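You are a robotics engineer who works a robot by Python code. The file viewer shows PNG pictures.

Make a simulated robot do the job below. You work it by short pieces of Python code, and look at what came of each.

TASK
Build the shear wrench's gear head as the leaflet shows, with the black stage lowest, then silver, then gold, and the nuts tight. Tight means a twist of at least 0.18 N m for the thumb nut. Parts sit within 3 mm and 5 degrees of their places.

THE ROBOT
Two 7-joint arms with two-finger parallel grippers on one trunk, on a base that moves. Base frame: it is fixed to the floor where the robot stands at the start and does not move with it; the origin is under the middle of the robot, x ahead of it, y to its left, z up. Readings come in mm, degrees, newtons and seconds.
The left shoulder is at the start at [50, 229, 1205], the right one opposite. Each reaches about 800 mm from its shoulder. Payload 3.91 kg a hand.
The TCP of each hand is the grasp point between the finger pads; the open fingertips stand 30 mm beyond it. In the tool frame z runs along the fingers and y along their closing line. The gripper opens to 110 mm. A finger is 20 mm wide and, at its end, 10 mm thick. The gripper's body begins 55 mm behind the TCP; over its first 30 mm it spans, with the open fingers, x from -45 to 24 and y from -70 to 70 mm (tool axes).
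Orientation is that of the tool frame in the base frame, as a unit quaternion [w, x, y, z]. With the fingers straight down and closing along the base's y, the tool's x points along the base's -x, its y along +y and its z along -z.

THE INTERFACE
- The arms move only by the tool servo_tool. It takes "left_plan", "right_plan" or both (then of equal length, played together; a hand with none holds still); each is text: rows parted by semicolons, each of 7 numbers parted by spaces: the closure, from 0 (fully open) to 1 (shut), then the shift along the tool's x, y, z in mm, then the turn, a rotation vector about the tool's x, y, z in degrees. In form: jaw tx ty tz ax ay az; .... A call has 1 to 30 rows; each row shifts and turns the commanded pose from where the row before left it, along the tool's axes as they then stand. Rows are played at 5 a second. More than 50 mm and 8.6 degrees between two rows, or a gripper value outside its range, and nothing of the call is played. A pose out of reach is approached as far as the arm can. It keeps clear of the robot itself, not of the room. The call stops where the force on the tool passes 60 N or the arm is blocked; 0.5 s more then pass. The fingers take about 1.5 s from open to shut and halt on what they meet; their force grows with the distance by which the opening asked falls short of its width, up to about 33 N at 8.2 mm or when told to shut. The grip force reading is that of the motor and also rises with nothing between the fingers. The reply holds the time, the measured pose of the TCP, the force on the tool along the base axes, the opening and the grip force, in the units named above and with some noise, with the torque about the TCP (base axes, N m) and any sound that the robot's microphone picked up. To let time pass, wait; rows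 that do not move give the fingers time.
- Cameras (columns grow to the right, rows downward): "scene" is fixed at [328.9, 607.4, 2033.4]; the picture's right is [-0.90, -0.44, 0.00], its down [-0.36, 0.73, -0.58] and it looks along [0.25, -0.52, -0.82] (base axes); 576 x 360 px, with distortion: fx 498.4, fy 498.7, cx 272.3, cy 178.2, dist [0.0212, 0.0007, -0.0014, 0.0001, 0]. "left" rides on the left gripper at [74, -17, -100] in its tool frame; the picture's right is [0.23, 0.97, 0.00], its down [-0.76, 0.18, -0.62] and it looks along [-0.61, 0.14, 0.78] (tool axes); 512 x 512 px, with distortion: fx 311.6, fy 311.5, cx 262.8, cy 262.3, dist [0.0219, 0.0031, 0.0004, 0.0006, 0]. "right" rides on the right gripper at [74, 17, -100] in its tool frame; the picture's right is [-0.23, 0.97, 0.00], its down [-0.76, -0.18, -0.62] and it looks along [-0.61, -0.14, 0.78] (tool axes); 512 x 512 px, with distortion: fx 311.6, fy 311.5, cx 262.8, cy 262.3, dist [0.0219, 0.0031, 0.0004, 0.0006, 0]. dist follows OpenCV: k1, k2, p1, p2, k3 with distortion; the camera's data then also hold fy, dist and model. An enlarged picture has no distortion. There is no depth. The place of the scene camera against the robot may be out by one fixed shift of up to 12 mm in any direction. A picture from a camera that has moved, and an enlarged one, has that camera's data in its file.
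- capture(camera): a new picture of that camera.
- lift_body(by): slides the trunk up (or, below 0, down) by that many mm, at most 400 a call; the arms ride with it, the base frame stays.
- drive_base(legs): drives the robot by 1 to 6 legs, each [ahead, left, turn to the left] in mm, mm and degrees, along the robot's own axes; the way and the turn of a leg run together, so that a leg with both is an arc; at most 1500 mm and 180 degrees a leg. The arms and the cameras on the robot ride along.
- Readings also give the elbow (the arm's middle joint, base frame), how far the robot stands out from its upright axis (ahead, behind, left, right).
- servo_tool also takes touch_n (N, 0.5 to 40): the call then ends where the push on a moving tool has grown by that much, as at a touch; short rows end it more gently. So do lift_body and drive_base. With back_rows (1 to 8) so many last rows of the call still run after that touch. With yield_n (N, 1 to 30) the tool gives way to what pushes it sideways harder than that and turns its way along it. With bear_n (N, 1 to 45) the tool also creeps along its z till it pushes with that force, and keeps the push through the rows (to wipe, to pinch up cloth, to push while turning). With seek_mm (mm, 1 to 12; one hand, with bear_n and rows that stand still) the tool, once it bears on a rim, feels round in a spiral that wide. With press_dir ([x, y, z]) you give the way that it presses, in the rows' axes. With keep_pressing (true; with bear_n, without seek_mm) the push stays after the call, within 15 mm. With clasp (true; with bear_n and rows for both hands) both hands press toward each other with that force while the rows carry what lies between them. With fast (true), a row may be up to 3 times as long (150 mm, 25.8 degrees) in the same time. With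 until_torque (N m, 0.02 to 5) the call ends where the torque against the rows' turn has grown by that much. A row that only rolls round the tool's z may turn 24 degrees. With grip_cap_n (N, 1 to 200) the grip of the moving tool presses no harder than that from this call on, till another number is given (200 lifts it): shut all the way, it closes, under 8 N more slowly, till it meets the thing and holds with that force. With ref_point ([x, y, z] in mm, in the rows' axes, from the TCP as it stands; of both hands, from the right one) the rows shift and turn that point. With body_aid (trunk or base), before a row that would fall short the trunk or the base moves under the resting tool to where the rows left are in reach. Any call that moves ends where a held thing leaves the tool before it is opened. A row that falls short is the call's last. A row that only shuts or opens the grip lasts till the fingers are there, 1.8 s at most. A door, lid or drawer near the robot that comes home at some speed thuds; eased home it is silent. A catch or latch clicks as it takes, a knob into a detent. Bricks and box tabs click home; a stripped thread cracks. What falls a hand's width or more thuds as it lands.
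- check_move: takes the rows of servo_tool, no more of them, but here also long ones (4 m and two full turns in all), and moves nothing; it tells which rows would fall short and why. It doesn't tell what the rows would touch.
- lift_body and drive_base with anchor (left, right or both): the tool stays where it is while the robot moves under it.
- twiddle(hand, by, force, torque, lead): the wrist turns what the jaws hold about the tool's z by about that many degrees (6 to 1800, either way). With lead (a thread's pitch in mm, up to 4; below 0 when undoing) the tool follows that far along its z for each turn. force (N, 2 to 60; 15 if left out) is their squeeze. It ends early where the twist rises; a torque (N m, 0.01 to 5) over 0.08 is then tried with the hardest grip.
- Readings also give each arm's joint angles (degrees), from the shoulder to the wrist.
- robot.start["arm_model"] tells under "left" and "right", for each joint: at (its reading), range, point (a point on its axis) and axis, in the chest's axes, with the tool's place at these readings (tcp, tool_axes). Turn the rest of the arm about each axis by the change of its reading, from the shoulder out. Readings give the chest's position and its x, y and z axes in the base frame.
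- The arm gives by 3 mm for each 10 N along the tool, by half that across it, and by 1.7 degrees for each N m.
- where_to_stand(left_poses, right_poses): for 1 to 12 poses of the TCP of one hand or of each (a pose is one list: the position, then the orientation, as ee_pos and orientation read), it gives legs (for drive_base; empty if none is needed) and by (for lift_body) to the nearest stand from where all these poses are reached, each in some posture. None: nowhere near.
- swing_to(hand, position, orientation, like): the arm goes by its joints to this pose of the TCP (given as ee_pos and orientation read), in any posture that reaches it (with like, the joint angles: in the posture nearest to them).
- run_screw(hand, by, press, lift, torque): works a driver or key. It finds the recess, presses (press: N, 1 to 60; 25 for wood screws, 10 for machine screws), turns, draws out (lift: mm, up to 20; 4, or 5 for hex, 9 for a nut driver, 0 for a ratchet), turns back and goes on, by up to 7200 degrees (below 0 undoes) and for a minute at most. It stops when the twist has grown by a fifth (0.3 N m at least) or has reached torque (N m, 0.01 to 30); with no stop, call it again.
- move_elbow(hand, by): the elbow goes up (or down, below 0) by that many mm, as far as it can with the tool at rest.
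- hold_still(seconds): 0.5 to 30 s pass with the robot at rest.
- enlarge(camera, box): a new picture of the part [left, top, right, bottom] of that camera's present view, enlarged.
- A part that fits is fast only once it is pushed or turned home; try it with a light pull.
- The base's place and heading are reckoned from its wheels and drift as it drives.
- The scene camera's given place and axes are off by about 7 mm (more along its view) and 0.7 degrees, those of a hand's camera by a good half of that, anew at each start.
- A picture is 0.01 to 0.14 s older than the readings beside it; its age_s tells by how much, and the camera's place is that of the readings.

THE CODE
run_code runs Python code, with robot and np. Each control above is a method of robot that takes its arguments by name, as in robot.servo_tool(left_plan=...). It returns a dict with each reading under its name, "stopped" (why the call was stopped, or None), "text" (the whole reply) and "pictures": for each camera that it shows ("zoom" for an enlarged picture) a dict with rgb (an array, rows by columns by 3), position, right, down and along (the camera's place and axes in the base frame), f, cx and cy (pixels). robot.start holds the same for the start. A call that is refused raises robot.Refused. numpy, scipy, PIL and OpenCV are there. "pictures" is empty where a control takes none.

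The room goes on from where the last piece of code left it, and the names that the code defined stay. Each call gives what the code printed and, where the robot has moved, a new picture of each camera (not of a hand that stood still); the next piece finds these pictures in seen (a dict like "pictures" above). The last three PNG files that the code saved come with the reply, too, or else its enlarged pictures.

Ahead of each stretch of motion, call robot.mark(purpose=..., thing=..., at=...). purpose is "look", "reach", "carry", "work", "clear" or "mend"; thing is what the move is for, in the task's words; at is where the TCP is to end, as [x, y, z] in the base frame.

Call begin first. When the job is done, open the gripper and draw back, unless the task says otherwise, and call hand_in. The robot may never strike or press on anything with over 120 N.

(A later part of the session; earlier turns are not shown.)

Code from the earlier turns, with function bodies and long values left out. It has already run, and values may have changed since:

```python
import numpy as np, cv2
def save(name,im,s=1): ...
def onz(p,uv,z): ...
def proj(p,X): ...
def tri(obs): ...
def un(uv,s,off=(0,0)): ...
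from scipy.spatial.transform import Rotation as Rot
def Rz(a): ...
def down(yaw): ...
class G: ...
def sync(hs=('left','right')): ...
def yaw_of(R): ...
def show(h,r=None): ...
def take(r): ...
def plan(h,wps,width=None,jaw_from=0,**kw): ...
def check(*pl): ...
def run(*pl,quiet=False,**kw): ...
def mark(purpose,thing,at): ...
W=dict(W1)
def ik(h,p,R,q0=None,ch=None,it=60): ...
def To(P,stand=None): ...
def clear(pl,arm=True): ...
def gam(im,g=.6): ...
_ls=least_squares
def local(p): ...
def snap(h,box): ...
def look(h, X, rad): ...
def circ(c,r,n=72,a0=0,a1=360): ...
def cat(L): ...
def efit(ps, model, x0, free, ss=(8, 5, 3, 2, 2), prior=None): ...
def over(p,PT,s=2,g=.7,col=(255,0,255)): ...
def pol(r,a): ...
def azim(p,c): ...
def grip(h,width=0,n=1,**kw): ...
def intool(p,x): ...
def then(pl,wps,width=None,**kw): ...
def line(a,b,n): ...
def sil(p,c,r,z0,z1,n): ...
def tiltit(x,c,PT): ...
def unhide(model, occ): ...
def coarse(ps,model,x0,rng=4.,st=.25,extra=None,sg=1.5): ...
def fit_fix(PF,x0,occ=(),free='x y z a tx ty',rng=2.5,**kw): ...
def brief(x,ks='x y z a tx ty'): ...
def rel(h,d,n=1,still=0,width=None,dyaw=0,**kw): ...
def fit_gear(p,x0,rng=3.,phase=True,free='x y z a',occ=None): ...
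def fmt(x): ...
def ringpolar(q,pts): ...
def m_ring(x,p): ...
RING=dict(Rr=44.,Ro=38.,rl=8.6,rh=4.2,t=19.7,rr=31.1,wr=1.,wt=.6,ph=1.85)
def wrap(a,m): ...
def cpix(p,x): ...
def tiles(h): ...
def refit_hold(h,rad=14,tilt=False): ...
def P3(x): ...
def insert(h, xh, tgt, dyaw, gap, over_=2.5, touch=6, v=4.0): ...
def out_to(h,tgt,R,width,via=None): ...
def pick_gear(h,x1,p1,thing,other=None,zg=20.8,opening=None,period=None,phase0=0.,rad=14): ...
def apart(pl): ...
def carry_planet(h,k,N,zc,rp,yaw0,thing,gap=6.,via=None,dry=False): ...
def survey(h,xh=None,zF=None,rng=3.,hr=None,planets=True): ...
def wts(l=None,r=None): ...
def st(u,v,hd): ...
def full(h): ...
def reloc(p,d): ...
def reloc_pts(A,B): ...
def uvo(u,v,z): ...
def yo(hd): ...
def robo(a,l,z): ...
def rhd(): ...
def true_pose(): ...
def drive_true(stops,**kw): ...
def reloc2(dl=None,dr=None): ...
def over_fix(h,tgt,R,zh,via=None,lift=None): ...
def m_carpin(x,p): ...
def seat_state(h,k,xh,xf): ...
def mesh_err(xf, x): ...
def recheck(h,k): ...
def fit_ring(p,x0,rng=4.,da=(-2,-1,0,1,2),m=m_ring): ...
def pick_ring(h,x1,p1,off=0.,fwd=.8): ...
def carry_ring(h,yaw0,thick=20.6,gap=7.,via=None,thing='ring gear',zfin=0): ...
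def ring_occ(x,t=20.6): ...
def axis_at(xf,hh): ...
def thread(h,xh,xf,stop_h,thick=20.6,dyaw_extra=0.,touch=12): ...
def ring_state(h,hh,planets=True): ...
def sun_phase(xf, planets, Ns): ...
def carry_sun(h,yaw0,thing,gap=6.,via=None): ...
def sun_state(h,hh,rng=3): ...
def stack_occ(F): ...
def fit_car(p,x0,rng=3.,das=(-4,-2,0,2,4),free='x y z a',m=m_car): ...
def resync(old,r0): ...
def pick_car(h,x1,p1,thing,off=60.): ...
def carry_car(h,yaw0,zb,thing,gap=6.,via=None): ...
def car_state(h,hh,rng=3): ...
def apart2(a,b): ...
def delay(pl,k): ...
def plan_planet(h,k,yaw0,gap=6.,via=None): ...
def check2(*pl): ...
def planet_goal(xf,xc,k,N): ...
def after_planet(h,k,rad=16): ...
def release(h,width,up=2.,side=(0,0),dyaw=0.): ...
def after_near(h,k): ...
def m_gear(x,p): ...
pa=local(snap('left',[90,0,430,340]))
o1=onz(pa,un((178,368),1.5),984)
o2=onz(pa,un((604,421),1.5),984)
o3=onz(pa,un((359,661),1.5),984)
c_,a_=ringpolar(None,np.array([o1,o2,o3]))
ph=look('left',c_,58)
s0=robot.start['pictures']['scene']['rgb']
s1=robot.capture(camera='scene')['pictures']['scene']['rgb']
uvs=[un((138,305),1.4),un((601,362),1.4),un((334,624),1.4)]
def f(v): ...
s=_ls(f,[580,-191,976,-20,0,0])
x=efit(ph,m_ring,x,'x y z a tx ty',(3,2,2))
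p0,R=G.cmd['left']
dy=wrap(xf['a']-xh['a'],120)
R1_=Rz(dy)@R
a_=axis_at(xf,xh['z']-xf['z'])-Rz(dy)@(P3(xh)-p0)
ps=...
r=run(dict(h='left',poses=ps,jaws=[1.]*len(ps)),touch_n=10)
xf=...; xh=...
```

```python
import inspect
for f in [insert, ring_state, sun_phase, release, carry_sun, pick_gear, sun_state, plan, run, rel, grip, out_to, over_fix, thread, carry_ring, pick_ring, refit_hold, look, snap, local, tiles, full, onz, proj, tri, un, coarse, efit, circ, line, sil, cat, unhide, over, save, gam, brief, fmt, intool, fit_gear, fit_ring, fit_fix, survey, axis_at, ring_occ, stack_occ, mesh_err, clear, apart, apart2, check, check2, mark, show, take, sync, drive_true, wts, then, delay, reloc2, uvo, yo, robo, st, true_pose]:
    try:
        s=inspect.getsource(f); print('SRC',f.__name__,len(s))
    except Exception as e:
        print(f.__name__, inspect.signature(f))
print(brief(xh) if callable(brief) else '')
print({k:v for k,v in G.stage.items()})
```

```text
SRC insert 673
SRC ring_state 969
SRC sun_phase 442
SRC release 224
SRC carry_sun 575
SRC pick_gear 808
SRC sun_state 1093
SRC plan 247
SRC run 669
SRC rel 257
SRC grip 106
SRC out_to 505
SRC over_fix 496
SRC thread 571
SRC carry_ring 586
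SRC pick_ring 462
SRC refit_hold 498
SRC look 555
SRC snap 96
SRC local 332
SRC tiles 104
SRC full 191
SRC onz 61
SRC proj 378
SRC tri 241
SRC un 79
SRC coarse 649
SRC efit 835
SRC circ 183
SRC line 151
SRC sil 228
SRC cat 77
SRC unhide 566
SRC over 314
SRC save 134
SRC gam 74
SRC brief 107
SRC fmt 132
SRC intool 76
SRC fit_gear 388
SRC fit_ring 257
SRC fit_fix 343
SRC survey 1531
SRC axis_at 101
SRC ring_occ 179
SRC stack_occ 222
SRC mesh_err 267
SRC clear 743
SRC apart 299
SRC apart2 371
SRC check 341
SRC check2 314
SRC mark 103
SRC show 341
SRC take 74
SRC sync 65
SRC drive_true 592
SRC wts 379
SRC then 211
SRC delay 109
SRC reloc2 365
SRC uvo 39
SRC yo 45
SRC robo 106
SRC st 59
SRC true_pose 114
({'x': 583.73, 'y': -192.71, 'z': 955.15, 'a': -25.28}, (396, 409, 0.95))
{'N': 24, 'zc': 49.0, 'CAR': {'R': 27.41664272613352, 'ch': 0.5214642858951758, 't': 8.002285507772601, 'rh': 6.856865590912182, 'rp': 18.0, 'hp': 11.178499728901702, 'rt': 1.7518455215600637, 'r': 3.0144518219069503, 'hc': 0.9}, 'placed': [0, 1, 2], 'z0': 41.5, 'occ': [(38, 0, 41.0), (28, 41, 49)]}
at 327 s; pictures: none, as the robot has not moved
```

```python
print(brief(xf),brief(xh)); show('left'); show('right'); print(G.F, G.Fh)
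```

```text
({'x': 583.91, 'y': -192.53, 'z': 869.24, 'a': -25.25, 'tx': -0.17, 'ty': 0.11}, (128, 798, 0.99)) ({'x': 583.73, 'y': -192.71, 'z': 955.15, 'a': -25.28}, (396, 409, 0.95))
left p [ 585.5 -193.3  979. ] uv [615.8  31.5] yaw -30.60 tilt [0.25 0.05] F [-0.2, 0.1, -3.3] M [0.02, 0.0, -0.02] w 75.0 31.9 | cmd-p [-0.8   0.02 -0.79] q [ 86  17 -93 104 -94  88 -84] stop None
right p [ 438.4 -376.6 1020.5] uv [ 544.9 -192.6] yaw -30.02 tilt [0.17 0.19] F [0.3, -0.1, -0.3] M [-0.02, -0.05, 0.02] w 30.0 0.1 | cmd-p [-0.46  1.19 -0.5 ] q [  87   58  -85  119  -90   92 -130] stop None
{'Rr': 44.0, 'r': 2.9759010052992143, 'Ht': 84.94765114250754, 'rt': 1.9750920705138042, 'bu': 57.0, 'bv': 66.96943387587338, 'hb': 39.27407632663145, 'rb': 3.778255977227858, 'pu': 64.0, 'pv': 74.0, 'hp': 40.0, 'Rd': 58.0, 'hpeg': 7.5, 'rpeg': 4.8, 'ou': 0.0, 'ov': 0.0, 'oa': 0.0, 'x': np.float64(582.6387832120621), 'y': np.float64(-194.95169858571916), 'z': 871.0, 'a': np.float64(-25.182480036984863), 'tx': 0.07535752718994954, 'ty': -0.036340603923849905, '_az': {(140293762239232, 0): np.float64(148.38112310447423), (140293762239232, 1): np.float64(179.11577811829375), (140293762239232, 2): np.float64(107.72214901948985), (140293764775744, 0): np.float64(148.38112310447423), (140293764775744, 1): np.float64(179.11577811829375), (140293764775744, 2): np.float64(107.72214901948985), (140293764645504, 0): np.float64(148.38112310447423), (140293764645504, 1): np.float64(179.11577811829375), (140293764645504, 2): np.float64(107.72214901948985), (140293762164032, 0): np.float64(148.38112310447423), (140293762164032, 1): np.float64(179.11577811829375), (140293762164032, 2): np.float64(107.72214901948985), (140293952957376, 0): np.float64(148.38112310447423), (140293952957376, 1): np.float64(179.11577811829375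), (140293952957376, 2): np.float64(107.72214901948985)}, '_q': (215, 1470, 0.95)} {'left': {'Rr': 44.0, 'r': 2.98, 'Ht': 85.0, 'rt': 1.98, 'bu': 57.0, 'bv': 67.0, 'hb': 39.27, 'rb': 3.78, 'pu': 64.0, 'pv': 74.0, 'hp': 40.0, 'Rd': 58.0, 'hpeg': 7.5, 'rpeg': 4.8, 'ou': 0.0, 'ov': 0.0, 'oa': 0.0, 'x': 583.5977577115007, 'y': -192.92467943993245, 'z': 869.8568315692462, 'a': -25.22444692722295, 'tx': -0.12051108953429875, 'ty': 0.072089840398879, 'z0': 41.5, '_az': {(140293764611648, 0): np.float64(162.45209960982388), (140293764611648, 1): np.float64(-158.90720075140706), (140293764611648, 2): np.float64(131.39885928741947), (140293717557184, 0): np.float64(162.45209960982388), (140293717557184, 1): np.float64(-158.90720075140706), (140293717557184, 2): np.float64(131.39885928741947), (140293762044672, 0): np.float64(162.45209960982388), (140293762044672, 1): np.float64(-158.90720075140706), (140293762044672, 2): np.float64(131.39885928741947), (140293753262720, 0): np.float64(162.45209960982388), (140293753262720, 1): np.float64(-158.90720075140706), (140293753262720, 2): np.float64(131.39885928741947), (140293753681664, 0): np.float64(162.45209960982388), (140293753681664, 1): np.float64(-158.90720075140706), (140293753681664, 2): np.float64(131.39885928741947), (140293952876160, 0): np.float64(162.45209960982388), (140293952876160, 1): np.float64(-158.90720075140706), (140293952876160, 2): np.float64(131.39885928741947), (140293764506432, 0): np.float64(162.20836165790294), (140293764506432, 1): np.float64(-158.82367707384304), (140293764506432, 2): np.float64(130.5385368572668)}, '_q': (164, 1014, 0.93)}, 'right': {'Rr': 44.0, 'r': 2.98, 'Ht': 85.0, 'rt': 1.98, 'bu': 57.0, 'bv': 67.0, 'hb': 39.27, 'rb': 3.78, 'pu': 64.0, 'pv': 74.0, 'hp': 40.0, 'Rd': 58.0, 'hpeg': 7.5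, 'rpeg': 4.8, 'ou': 0.0, 'ov': 0.0, 'oa': 0.0, 'x': 584.5191810659366, 'y': -192.28782971655005, 'z': 869.2, 'a': -25.411390051809637, 'tx': 0.03450490900118185, 'ty': -0.06467265098919922, 'z0': 41.5, '_az': {(140293753265600, 0): np.float64(110.03321794133014), (140293753265600, 1): np.float64(25.973037875560298), (140293753265600, 2): np.float64(57.032090237587326), (140293764699648, 0): np.float64(110.03321794133014), (140293764699648, 1): np.float64(25.973037875560298), (140293764699648, 2): np.float64(57.032090237587326), (140293753607680, 0): np.float64(110.03321794133014), (140293753607680, 1): np.float64(25.973037875560298), (140293753607680, 2): np.float64(57.032090237587326), (140293764611456, 0): np.float64(110.03321794133014), (140293764611456, 1): np.float64(25.973037875560298), (140293764611456, 2): np.float64(57.032090237587326), (140293764607552, 0): np.float64(110.03321794133014), (140293764607552, 1): np.float64(25.973037875560298), (140293764607552, 2): np.float64(57.032090237587326), (140293762242688, 0): np.float64(110.03321794133014), (140293762242688, 1): np.float64(25.973037875560298), (140293762242688, 2): np.float64(57.032090237587326)}, '_q': (211, 1686, 0.85)}}
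at 327 s; pictures: none, as the robot has not moved
```

```python
tgt=P3(xh)+[0.3,0.05,0]; tgt[2]=xf['z']+61.5
mark('carry','ring gear',G.cmd['left'][0]+tgt-P3(xh))
insert('left',xh,tgt,0.,3,touch=12,over_=3.,v=3.)
xh,xf=ring_state('left',61.5)
```

```text
shift [  0.3    0.05 -24.41] turn 0.00
left p [ 585.4 -192.9  954.2] uv [615.5  31.8] yaw -30.60 tilt [ 0.22 -0.06] F [1.14, -1.2, 3.66] M [0.28, -0.07, -0.02] w 75.0 32.0 | cmd-p [-0.4  -0.33 -3.4 ] q [ 84  17 -94 103 -97  85 -84] stop None
held ({'x': 584.08, 'y': -192.74, 'z': 927.73, 'a': -25.1}, (385, 409, 0.96)) moved in hand [-0.03 -0.02  0.02] 0.09
base ({'x': 584.21, 'y': -192.85, 'z': 866.12, 'a': -25.11, 'tx': -0.17, 'ty': 0.06}, (131, 1014, 0.95)) ring off [-0.19 -0.07  0.  ] top 61.61 turn 0.01
 planet 0 (rad,tan) [ 0.06 -0.58] mesh to base -0.05 to ring -0.22 (245, 246, 0.99)
 planet 1 (rad,tan) [-0.45  0.9 ] mesh to base 0.42 to ring 0.47 (193, 193, 0.95)
 planet 2 (rad,tan) [ 0.6  -0.01] mesh to base 0.03 to ring 0.14 (255, 255, 0.99)
at 331 s; pictures: scene, left, a.png
```

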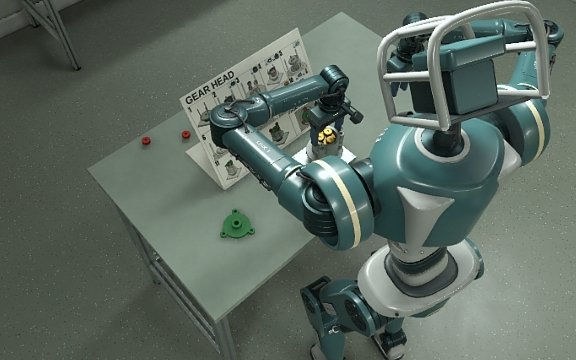

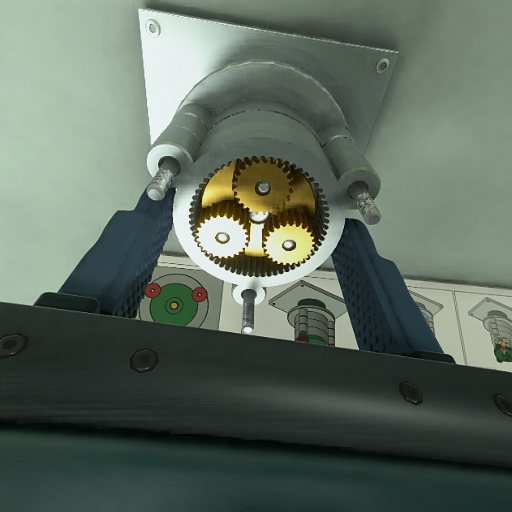

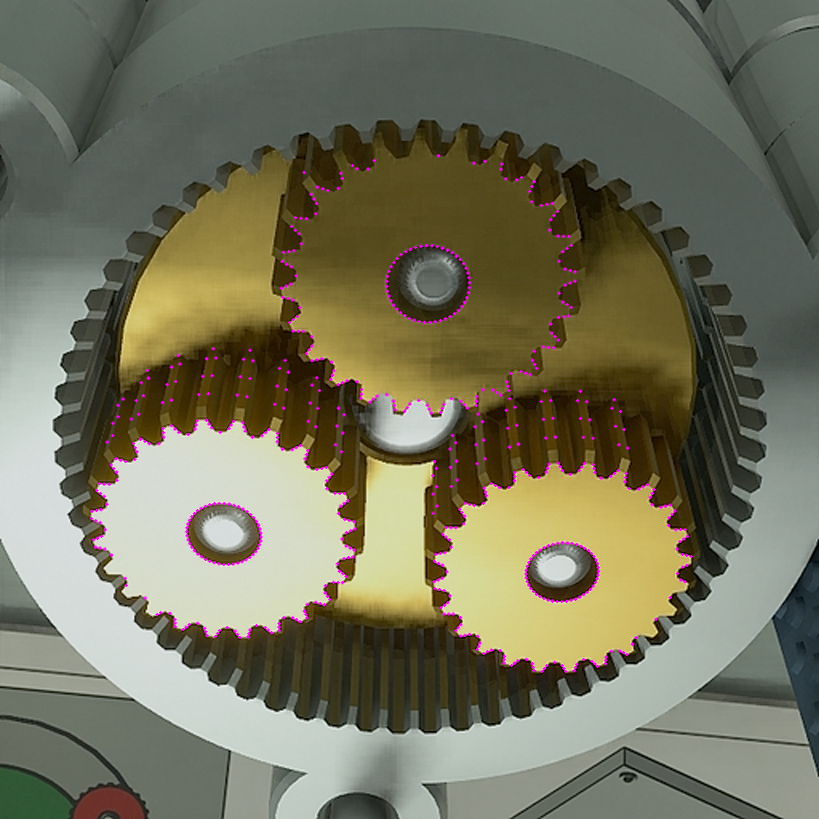

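```python
G.sunph=sun_phase(xf,G.sv['planets'],12); G.stage.update(z0=62.,occ=[(38,0,61.5)]); G.pl3=dict(G.sv['planets']); G.xf3=dict(xf)
pcov=To(W['covc']); psun=To(W['goldsun']); print(pcov,psun,[round(float(np.degrees(np.arctan2(*(To(W['cov%d'%k])-pcov)[1::-1]))),1) for k in (1,2,3)])
for yw in (-65,-45,-20,0,20,40,56,75):
    q,e=ik('left',pcov+[0,0,20],down(yw),None); print('left',yw,q.round(),round(e,1))
for yw in (-60,-45,-30,-15,0):
    q,e=ik('right',psun+[0,0,20],down(yw),None); print('right',yw,q.round(),round(e,1))
z=robot.enlarge(camera='scene',box=[207,194,267,254])['pictures']['zoom']; save('b.png',gam(z['rgb'],.8))
print(G.r['robot x, y, heading'],G.r.get('chest'))
```

```text
sun phases [11.81 -8.71  0.13] -8.034434993579472
[723.88 115.28 840.4 ] [499.85 -74.44 857.48] [-179.3, -59.4, 60.7]
left -65 [  78.   80. -112.  127. -113.   65. -152.] 0.1
left -45 [  77.   81. -110.  127. -114.   65. -132.] 0.1
left -20 [  75.   81. -109.  127. -114.   66. -107.] 0.0
left 0 [  74.   81. -107.  127. -114.   66.  -88.] 0.1
left 20 [  72.   81. -106.  127. -114.   66.  -68.] 0.2
left 40 [  71.   81. -104.  127. -114.   66.  -48.] 0.0
left 56 [  70.   81. -103.  127. -114.   67.  -32.] 0.1
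left 75 [  68.   81. -101.  127. -114.   67.  -13.] 0.0
right -60 [  67.    7. -100.  115. -116.   89.  -50.] 0.0
right -45 [  68.    7. -101.  115. -115.   88.  -64.] 0.0
right -30 [  69.    7. -101.  115. -115.   87.  -79.] 0.0
right -15 [  70.    7. -102.  115. -114.   87.  -94.] 0.0
right 0 [  70.    6. -102.  115. -114.   86. -109.] 0.0
[285.2, 53.3, -40.3] None
at 331 s; pictures: b.png
```

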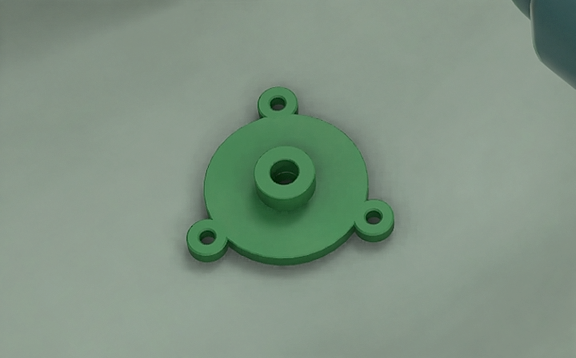

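```python
tl_=np.r_[pcov[:2],898.]; tr_=np.r_[psun[:2],899.]
mark('clear','ring gear',G.cmd['left'][0]+[0,0,45]); release('left',86,up=2)
a=out_to('left',tl_,down(-50),44)
b=plan('right',[(np.array([462,-215,1015.]),down(-30)),(tr_+[0,0,60],down(-30)),(tr_,down(-30))],width=26,blend=40)
b=delay(b,max(len(a['poses'])-len(b['poses'])+4,6))
clear(a); clear(b); apart2(a,b); ok=check2(a,b)
print(len(a['poses']),len(b['poses']))
```

```text
left clear: hand-leaflet 127 arm-leaflet 181 hand-base 0 ik err 0.0 q [  77.   84. -103.  131. -109.   72. -139.]
right clear: hand-leaflet 226 arm-leaflet 280 hand-base 29 ik err 0.0 q [  75.    6. -102.  117. -110.   85.  -77.]
hands apart 91
18 rows: every row is in reach
14 18
at 331 s; pictures: scene, left
```

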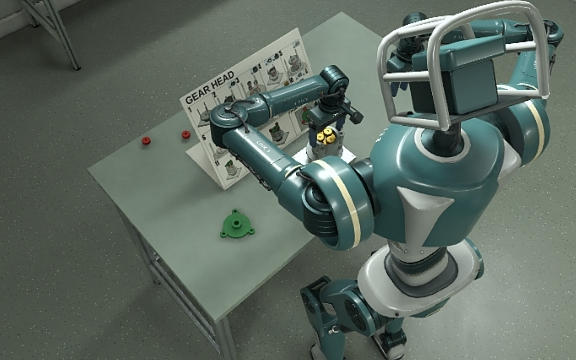

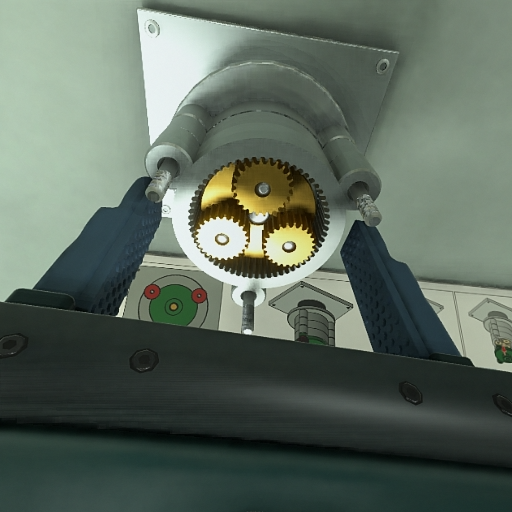

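```python
mark('reach','gold sun',tr_); run(a,b)
ps1=look('right',np.r_[psun[:2],838.],22); pc1=look('left',np.r_[pcov[:2],830.],62)
save('a.png',gam(ps1['rgb'],.8),2); save('b.png',gam(pc1['rgb'],.8),2)
```

```text
left p [723.8 114.1 897. ] uv [633.6 368.1] yaw -49.80 tilt [-0.1   0.05] F [1.0, -0.6, -1.3] M [0.01, 0.0, 0.01] w 44.2 0.0 | cmd-p [0.08 1.18 1.  ] q [  75   84 -101  131 -109   72 -139] stop None
right p [499.9 -74.6 899.5] uv [493.  111.2] yaw -30.13 tilt [-0.03 -0.11] F [1.3, -0.3, 0.1] M [0.01, -0.03, -0.01] w 26.2 0.1 | cmd-p [-0.05  0.16 -0.5 ] q [  75    6 -102  117 -110   85  -77] stop None
at 335 s; pictures: scene, right, left, a.png, b.png
```

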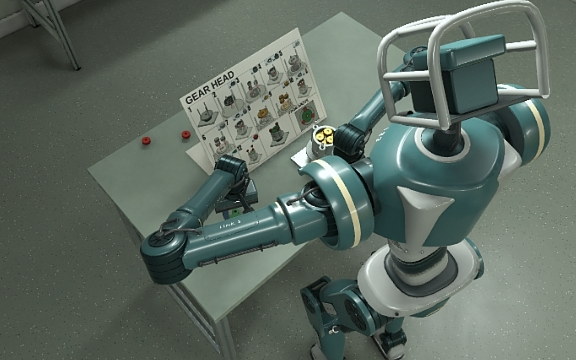

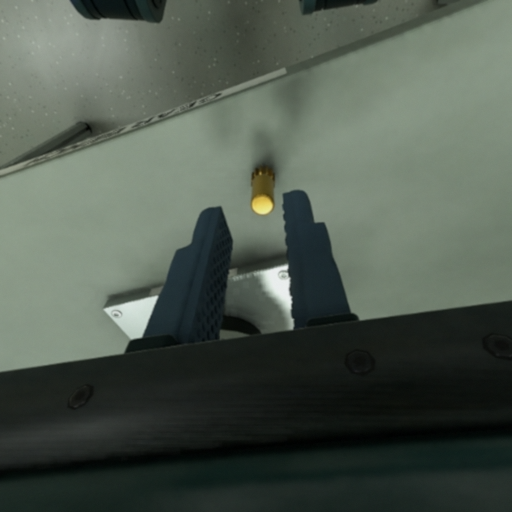

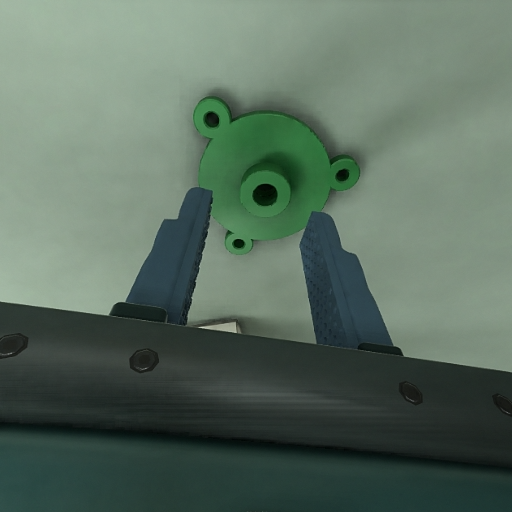

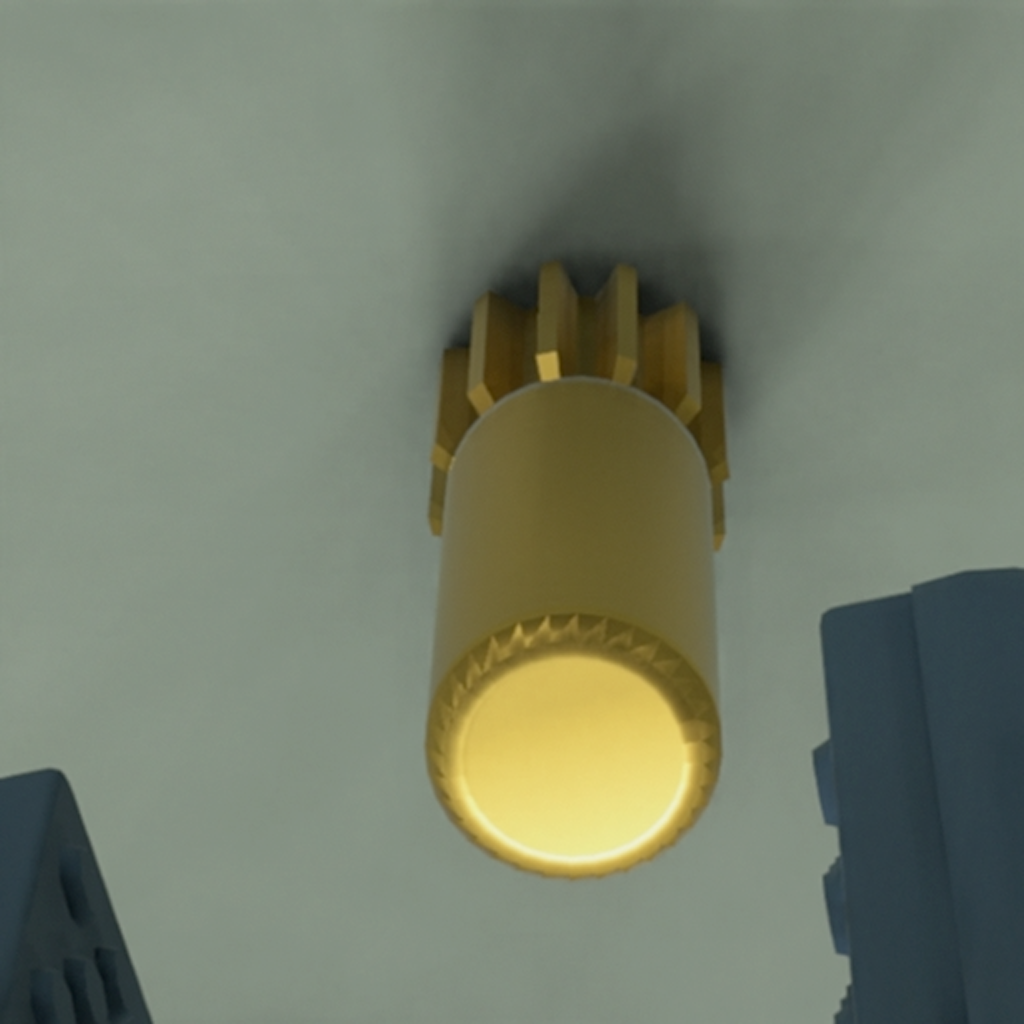

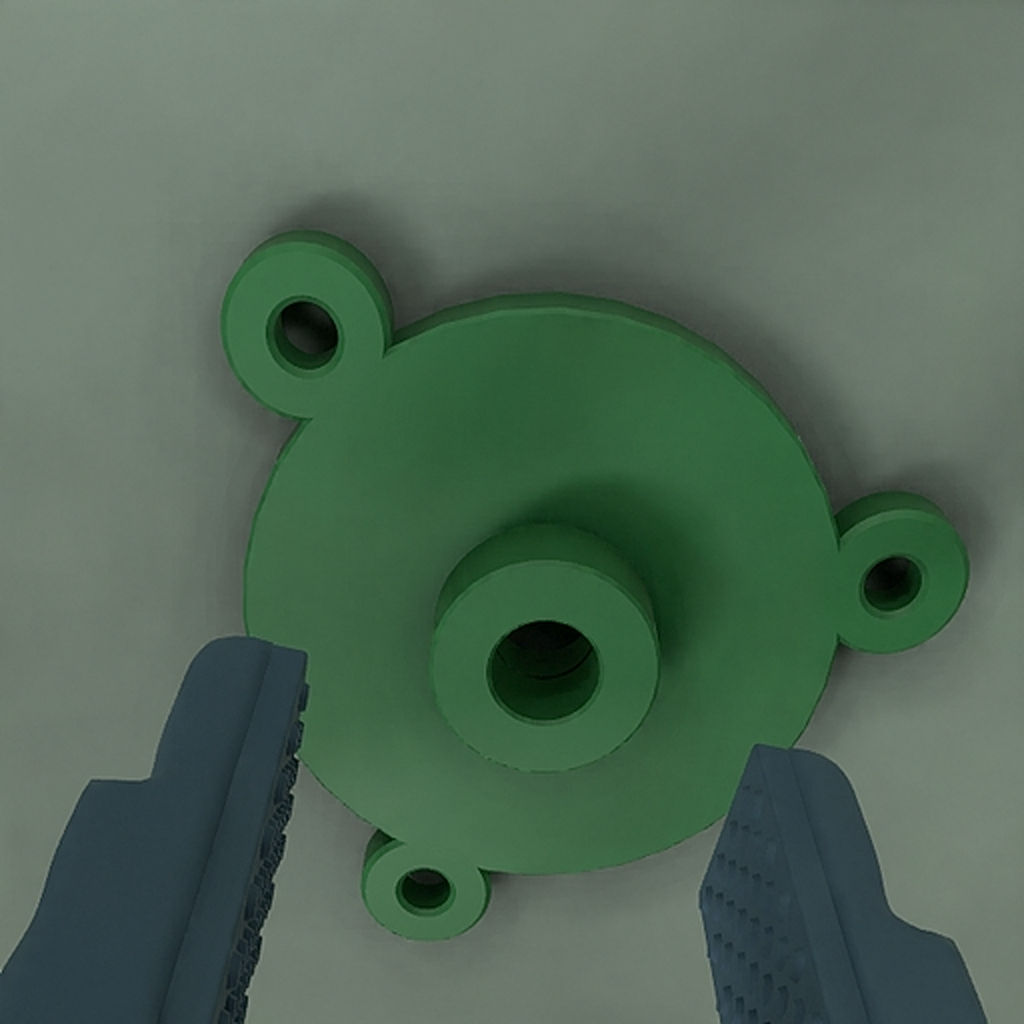

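```python
def m_gs(x,p):
    c=P3(x); A=x.setdefault('_az',{}); az=A.setdefault(id(p),azim(p,c)); L=[]; ra=6+x['add']
    near=A.setdefault(('n',id(p),x.get('_k',0)),[wrap(x['a']+30*k-az,360) for k in range(12)])
    for k in range(12):
        R=Rz(x['a']+30*k); f=lambda r,t,z=0:c+R@np.array([r,t,z])
        if abs(near[k])<72:
            for s_ in (1,-1):
                if abs(near[k])<55 or s_*near[k]>0: L.append(line(f(ra,s_*x['wa'],-1.5),f(ra,s_*x['wa'],-x['t']+1.5),8))
        if abs(near[k])<50: L.append(circ(c-[0,0,x['t']-x['ch']],ra,1,x['a']+30*k,360)); L.append(circ(c-[0,0,x['ch']],ra,1,x['a']+30*k,360))
    L+=[circ(c+[0,0,x['hs']-x['cs']],x['rs'],36,az+75,az+285),circ(c+[0,0,x['h0']],x['rs'],20,az-70,az+70)]+sil(p,c,x['rs'],2,x['hs']-x['cs']-.5,16)
    return tiltit(x,c,cat(L))
GS=dict(N=12,add=.875,wa=.4,t=12.3,ch=.5,rs=6.,hs=23.3,cs=1.1,h0=0.)
c=onz(ps1,un((573,745),2),856.); print(c)
x0=dict(GS,x=c[0],y=c[1],z=833.7,a=0.)
x0=efit(ps1,m_gs,dict(x0,_az={}),'x y',(12,8,5))
xs1=coarse(ps1,m_gs,dict(x0,_az={}),.6,.1,[dict(a=k*1.5,_k=k) for k in range(20)])
xs1=efit(ps1,m_gs,xs1,'x y a hs',(6,4,3)); print(fmt(xs1))
xs2=efit(ps1,m_gs,xs1,'x y a hs t wa add rs',(4,3,2,2)); print(fmt(xs2))
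save('a.png',over(ps1,m_gs(xs2,ps1),2))
def m_cov(x,p):
    c=P3(x); A=x.setdefault('_az',{}); az=A.setdefault(id(p),azim(p,c)); L=[]; a0=A.setdefault(('a0',id(p)),x['a'])
    for k in range(3):
        a=x['a']+120*k; q=c+pol(x['Rr'],a)
        L+=[circ(c,x['Ro'],30,a+14,a+106),circ(q,x['rl'],20,a-100,a+100),circ(q,x['rh'],20)]
        d=(a0+120*k+60-az+180)%360-180; lo,hi=max(d-38,-50),min(d+38,50)
        if hi>lo+10: L.append(circ(c-[0,0,x['t']],x['Ro'],int((hi-lo)/4),az+lo,az+hi))
        if abs(wrap(a0+120*k-az,360))<80: L.append(circ(q-[0,0,x['t']],x['rl'],10,az-40,az+40))
    L+=[circ(c+[0,0,x['hb']],x['rb'],48),circ(c+[0,0,x['hb']],x['ri'],32),circ(c,x['rb'],14,az-60,az+60)]
    return tiltit(x,c,cat(L))
COV=dict(Rr=44.,Ro=38.,rl=8.8,rh=4.2,t=6.5,hb=12.,rb=13.7,ri=7.)
hl=[onz(pc1,un(u,2),828.5) for u in ((305,336),(892,584),(426,890))]; c=np.mean(hl,0); print(c,[np.linalg.norm(h_-c).round(2) for h_ in hl])
xc1=dict(COV,x=c[0],y=c[1],z=828.5,a=float(np.degrees(np.arctan2(*(hl[2]-c)[1::-1]))))
xc1=efit(pc1,m_cov,xc1,'x y z a',(6,4)); print(fmt(xc1))
xc2=efit(pc1,m_cov,xc1,'x y z a Ro rl rh t hb rb ri',(6,4,3,2,2)); print(fmt(xc2))
save('b.png',over(pc1,m_cov(xc2,pc1),2))
```

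```text
[501.31 -72.26 856.  ]
{'N': 12, 'add': 0.88, 'wa': 0.4, 't': 12.3, 'ch': 0.5, 'rs': 6.0, 'hs': 23.36, 'cs': 1.1, 'h0': 0.0, 'x': 501.32, 'y': -72.26, 'z': 833.7, 'a': 28.09, '_q': (156, 160, 0.53), '_k': 19}
{'N': 12, 'add': 0.77, 'wa': 0.47, 't': 11.56, 'ch': 0.5, 'rs': 5.85, 'hs': 24.05, 'cs': 1.1, 'h0': 0.0, 'x': 501.19, 'y': -72.11, 'z': 833.7, 'a': 28.32, '_q': (156, 160, 0.96), '_k': 19}
[726.77 117.26 828.5 ] [np.float64(43.57), np.float64(43.55), np.float64(43.58)]
{'Rr': 44.0, 'Ro': 38.0, 'rl': 8.8, 'rh': 4.2, 't': 6.5, 'hb': 12.0, 'rb': 13.7, 'ri': 7.0, 'x': 727.22, 'y': 116.76, 'z': 827.46, 'a': -59.44, '_q': (311, 329, 0.48)}
{'Rr': 44.0, 'Ro': 37.97, 'rl': 9.5, 'rh': 3.56, 't': 6.57, 'hb': 12.31, 'rb': 13.6, 'ri': 6.57, 'x': 727.42, 'y': 116.83, 'z': 826.72, 'a': -59.48, '_q': (311, 329, 0.9)}
at 335 s; pictures: a.png, b.png
```

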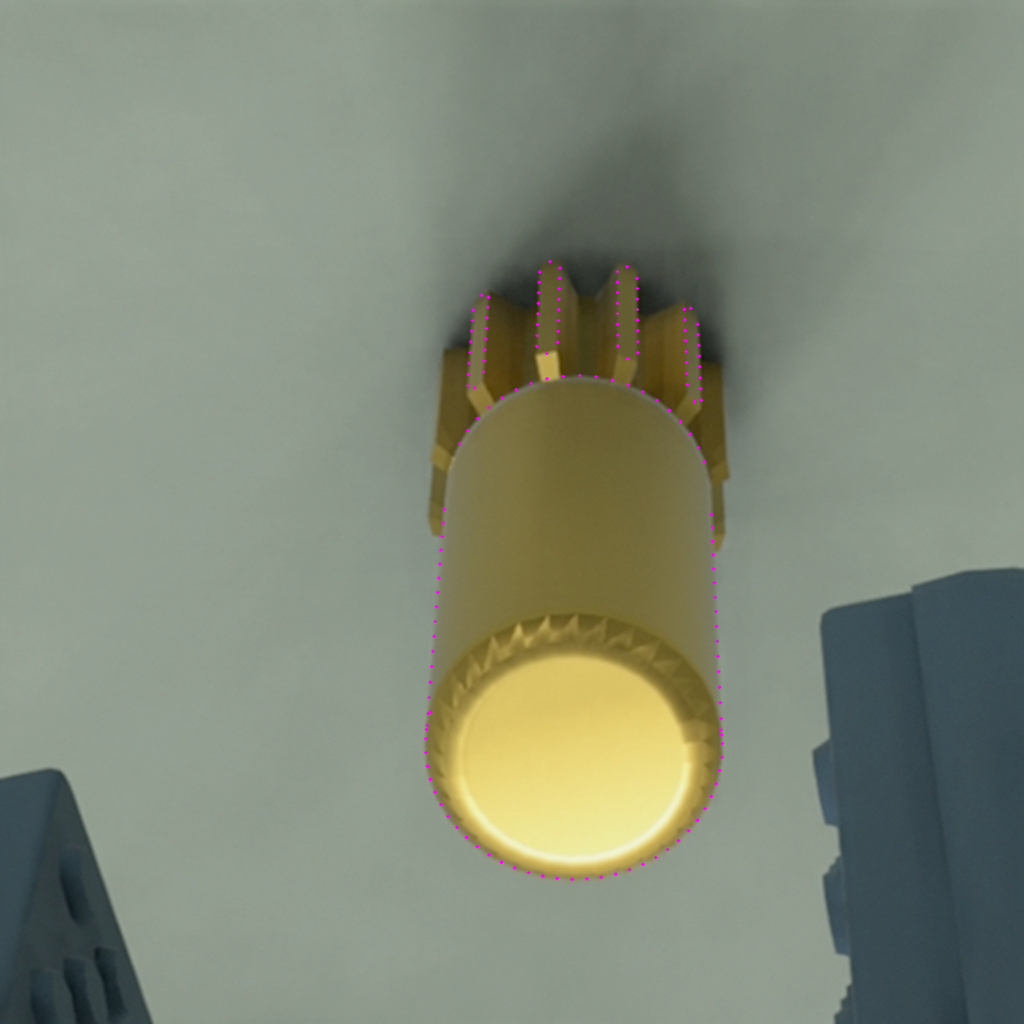

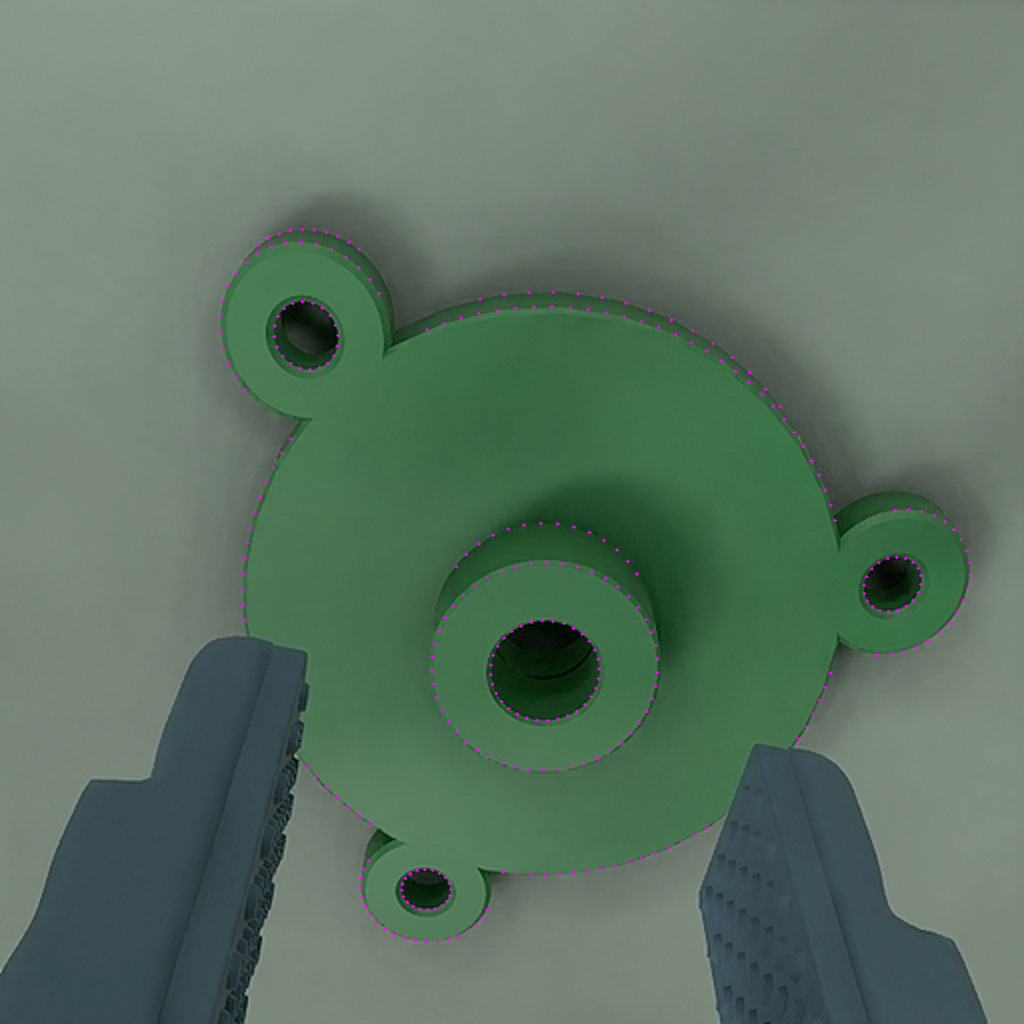

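```python
def m_cov(x,p):
    c=P3(x); A=x.setdefault('_az',{}); az=A.setdefault(id(p),azim(p,c)); L=[]; a0=A.setdefault(('a0',id(p)),x['a'])
    for k in range(3):
        a=x['a']+120*k; q=c+pol(x['Rr'],a)
        L+=[circ(c-[0,0,x['d0']],x['Ro'],30,a+15,a+105),circ(q-[0,0,x['d0']],x['rl'],20,a-100,a+100),circ(q-[0,0,x['dh']],x['rh'],20)]
        d=(a0+120*k+60-az+180)%360-180; lo,hi=max(d-38,-50),min(d+38,50)
        if hi>lo+10: L.append(circ(c-[0,0,x['t']],x['Ro'],int((hi-lo)/4),az+lo,az+hi))
        if abs(wrap(a0+120*k-az,360))<80: L.append(circ(q-[0,0,x['t']],x['rl'],10,az-40,az+40))
    L+=[circ(c+[0,0,x['hb']],x['rb'],48),circ(c+[0,0,x['hb']-x['di']],x['ri'],32),circ(c,x['rb'],14,az-60,az+60)]
    return tiltit(x,c,cat(L))
xc2=efit(pc1,m_cov,dict(xc2,d0=0.,dh=.6,di=.3,_az={}),'x y z a Ro rl rh t hb rb ri dh di',(3,2,2)); print(fmt(xc2))
COV={k:xc2[k] for k in 'Rr Ro rl rh t hb rb ri dh di d0'.split()}
xs2=efit(ps1,m_gs,dict(xs2,z=832.9),'x y a hs t wa add rs',(4,3,2,2)); print(fmt(xs2))
GS={k:xs2[k] for k in GS}
gr=P3(xs2)+[0,0,34.]; gl=P3(xc2)+[0,0,31.5]; Rr_=G.cmd['right'][1]; Rl_=G.cmd['left'][1]
a=plan('left',[(gl+[0,0,22],Rl_),(gl,Rl_)],width=40,v=16,blend=8); b=plan('right',[(gr+[0,0,24],Rr_),(gr,Rr_)],width=24,v=14,blend=8)
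print(gl,gr,len(a['poses']),len(b['poses']))
mark('reach','gold sun',gr); run(a,b)
ps2=look('right',P3(xs2)+[0,0,8],22); pc2=look('left',P3(xc2),58)
xs3=efit(ps2,m_gs,coarse(ps2,m_gs,dict(xs2,_az={}),1.5,.15),'x y z a',(5,4,3,2)); print(brief(xs3),intool(ps2,xs3))
xc3=efit(pc2,m_cov,coarse(pc2,m_cov,dict(xc2,_az={}),1.5,.15),'x y z a',(5,4,3,2)); print(brief(xc3),intool(pc2,xc3))
save('a.png',over(ps2,m_gs(xs3,ps2),1.6)); save('b.png',over(pc2,m_cov(xc3,pc2),1.6))
```

```text
{'Rr': 44.0, 'Ro': 37.95, 'rl': 9.49, 'rh': 3.57, 't': 6.66, 'hb': 12.63, 'rb': 13.48, 'ri': 6.57, 'x': 727.42, 'y': 116.84, 'z': 826.8, 'a': -59.48, '_q': (310, 329, 0.94), 'd0': 0.0, 'dh': 0.17, 'di': 0.42}
{'N': 12, 'add': 0.81, 'wa': 0.47, 't': 11.63, 'ch': 0.5, 'rs': 5.89, 'hs': 23.73, 'cs': 1.1, 'h0': 0.0, 'x': 501.46, 'y': -72.36, 'z': 832.9, 'a': 28.42, '_q': (156, 160, 0.87), '_k': 19}
[727.42 116.84 858.3 ] [501.46 -72.36 866.9 ] 4 4
left p [726.7 115.6 859.4] uv [635.7 370.6] yaw -49.80 tilt [-0.1   0.05] F [0.5, 0.0, 0.2] M [0.01, 0.02, 0.04] w 39.8 0.0 | cmd-p [ 0.72  1.24 -1.1 ] q [  70   81 -104  127 -114   66 -138] stop None
right p [503.  -72.8 868.7] uv [495.3 114. ] yaw -30.13 tilt [-0.03 -0.11] F [0.0, -0.6, 0.3] M [0.0, 0.01, -0.02] w 24.2 0.0 | cmd-p [-1.54  0.44 -1.8 ] q [  72    5 -105  114 -113   82  -78] stop None
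({'x': 500.54, 'y': -71.25, 'z': 833.54, 'a': 28.21}, (158, 160, 0.91)) [ 1.32  0.45 33.36]
({'x': 727.65, 'y': 116.52, 'z': 826.73, 'a': -59.54}, (296, 330, 0.96)) [-0.45  0.05 31.57]
at 337 s; pictures: scene, right, left, a.png, b.png
```

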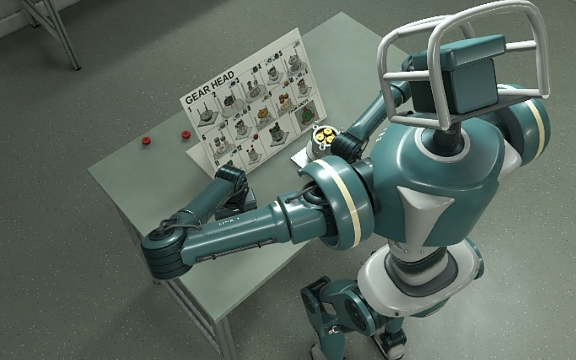

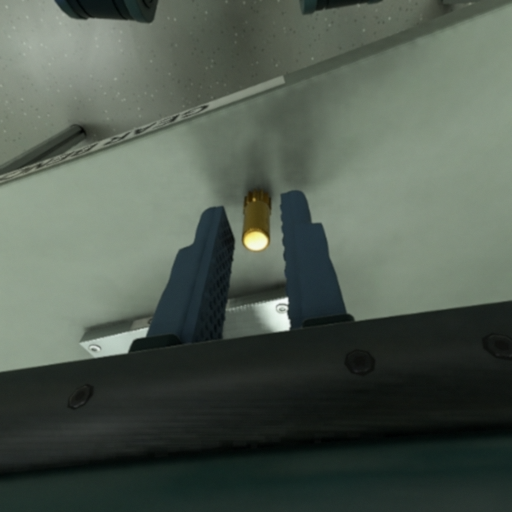

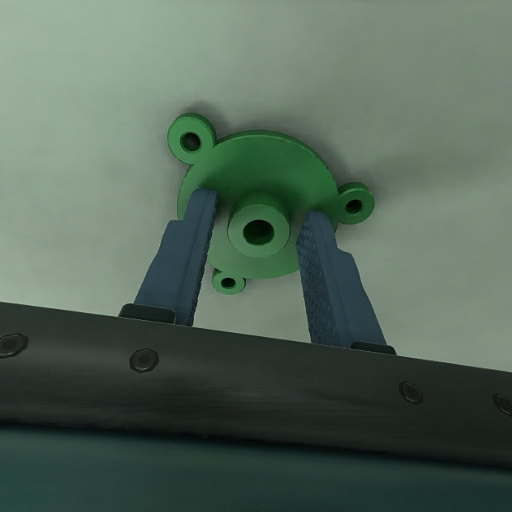

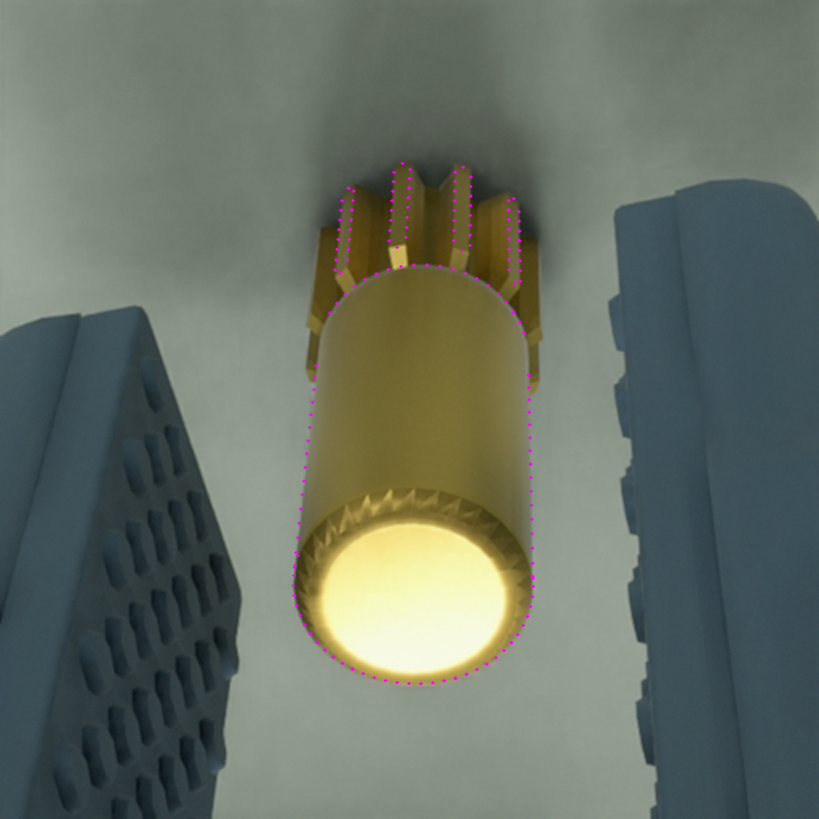

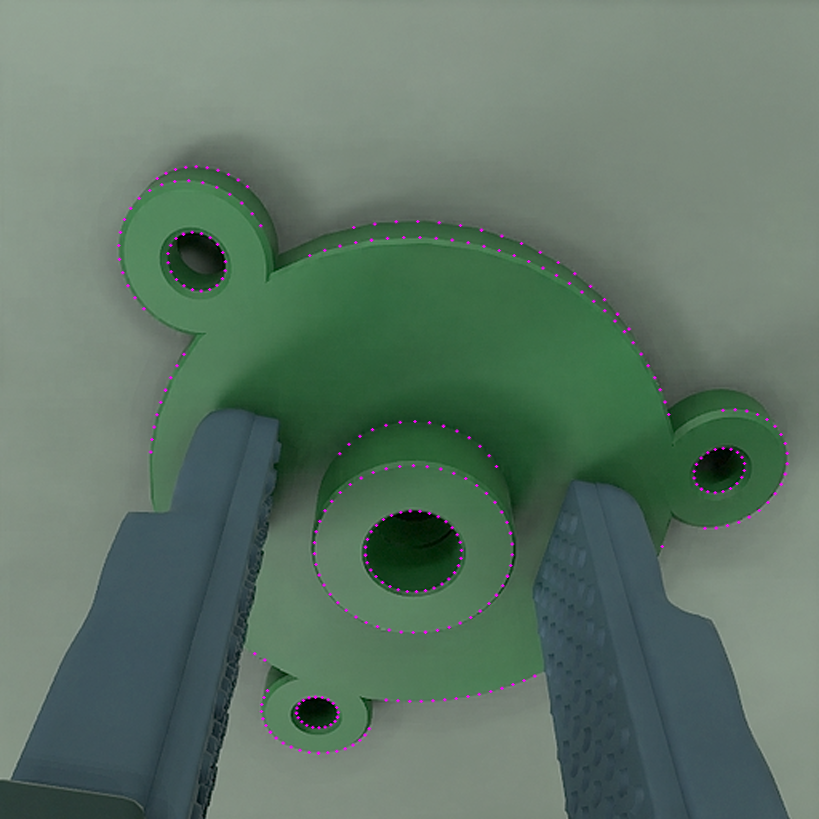

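```python
run(dict(h='left',poses=[G.cmd['left']],jaws=[1.]),dict(h='right',poses=[G.cmd['right']],jaws=[1.]))
ps3=look('right',P3(xs3)+[0,0,8],22); pc3=look('left',P3(xc3),58)
xs4=efit(ps3,m_gs,coarse(ps3,m_gs,dict(xs3,_az={}),1.5,.15),'x y z a',(5,4,3,2)); print(brief(xs4),intool(ps3,xs4))
print('tilt',brief(efit(ps3,m_gs,dict(xs4,tx=0.,ty=0.),'x y a tx ty',(3,2,2))))
xc4=efit(pc3,m_cov,coarse(pc3,m_cov,dict(xc3,_az={}),1.5,.15),'x y z a',(5,4,3,2)); print(brief(xc4),intool(pc3,xc4))
print('tilt',brief(efit(pc3,m_cov,dict(xc4,tx=0.,ty=0.),'x y z a tx ty',(3,2,2))))
G.hold['right']=dict(x=xs4,t=intool(ps3,xs4),a=xs4['a']-yaw_of(ps3['Rt']),m=m_gs); G.hold['left']=dict(x=xc4,t=intool(pc3,xc4),a=xc4['a']-yaw_of(pc3['Rt']),m=m_cov)
save('a.png',over(ps3,m_gs(xs4,ps3),1.6)); save('b.png',over(pc3,m_cov(xc4,pc3),1.6))
def best_sun(planets,xf,wr=.5):
    # sun centre and tooth direction that suit the three planets best
    cen=np.mean([P3(x) for x in planets.values()],0)
    def f(v):
        r=[]
        for x in planets.values():
            d=P3(x)[:2]-v[:2]; th=np.degrees(np.arctan2(d[1],d[0])); arc=np.pi/2-np.radians(x['a']-th-180)*12
            r+=[wrap(arc-np.radians(v[2]-th)*6,np.pi),wr*(np.hypot(*d)-18)]
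        return np.array(r)
    S=[_ls(f,[cen[0],cen[1],a0]) for a0 in (0.,10.,20.)]; s=min(S,key=lambda s:s.cost); r=s.fun.reshape(-1,2)
    print('centroid off',(cen-axis_at(xf,61)).round(2),'sun off',(s.x[:2]-axis_at(xf,61)[:2]).round(2),'phase %.2f'%wrap(s.x[2]-xf['a'],30),'tan',r[:,0].round(2),'rad',(r[:,1]/wr).round(2)); return s.x
for wr in (.3,.7,1.5): best_sun(G.pl3,G.xf3,wr)
```

```text
left p [726.8 115.6 859.5] uv [635.8 370.6] yaw -49.80 tilt [-0.1   0.05] F [0.02, 0.05, -0.16] M [0.08, -0.05, 0.0] w 27.0 33.2 | cmd-p [ 0.62  1.24 -1.2 ] q [  70   81 -103  127 -114   66 -138] stop None
right p [502.9 -72.9 868.7] uv [495.2 113.9] yaw -30.13 tilt [-0.03 -0.11] F [-0.18, -0.27, -0.23] M [-0.01, 0.03, 0.01] w 10.4 33.4 | cmd-p [-1.44  0.54 -1.8 ] q [  72    5 -105  114 -113   82  -78] stop None
({'x': 500.41, 'y': -71.15, 'z': 833.85, 'a': 28.34}, (89, 160, 0.87)) [ 1.47  0.46 33.05]
tilt ({'x': 500.42, 'y': -71.13, 'z': 833.85, 'a': 28.85, 'tx': 0.27, 'ty': -0.16}, (88, 160, 0.92))
({'x': 727.48, 'y': 116.54, 'z': 826.59, 'a': -59.51}, (277, 330, 0.96)) [-0.31 -0.08 31.7 ]
tilt ({'x': 727.47, 'y': 116.54, 'z': 826.62, 'a': -59.62, 'tx': -0.25, 'ty': 0.22}, (278, 330, 0.97))
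centroid off [ 0.15 -0.68  0.  ] sun off [ 0.09 -1.22] phase -9.04 tan [-0.04 -0.03  0.07] rad [ 0.69 -0.62  0.15]
centroid off [ 0.15 -0.68  0.  ] sun off [ 0.15 -1.02] phase -9.02 tan [-0.16 -0.11  0.27] rad [ 0.52 -0.43  0.13]
centroid off [ 0.15 -0.68  0.  ] sun off [ 0.25 -0.74] phase -9.01 tan [-0.33 -0.24  0.57] rad [ 0.28 -0.15  0.1 ]
at 337 s; pictures: scene, right, left, a.png, b.png
```

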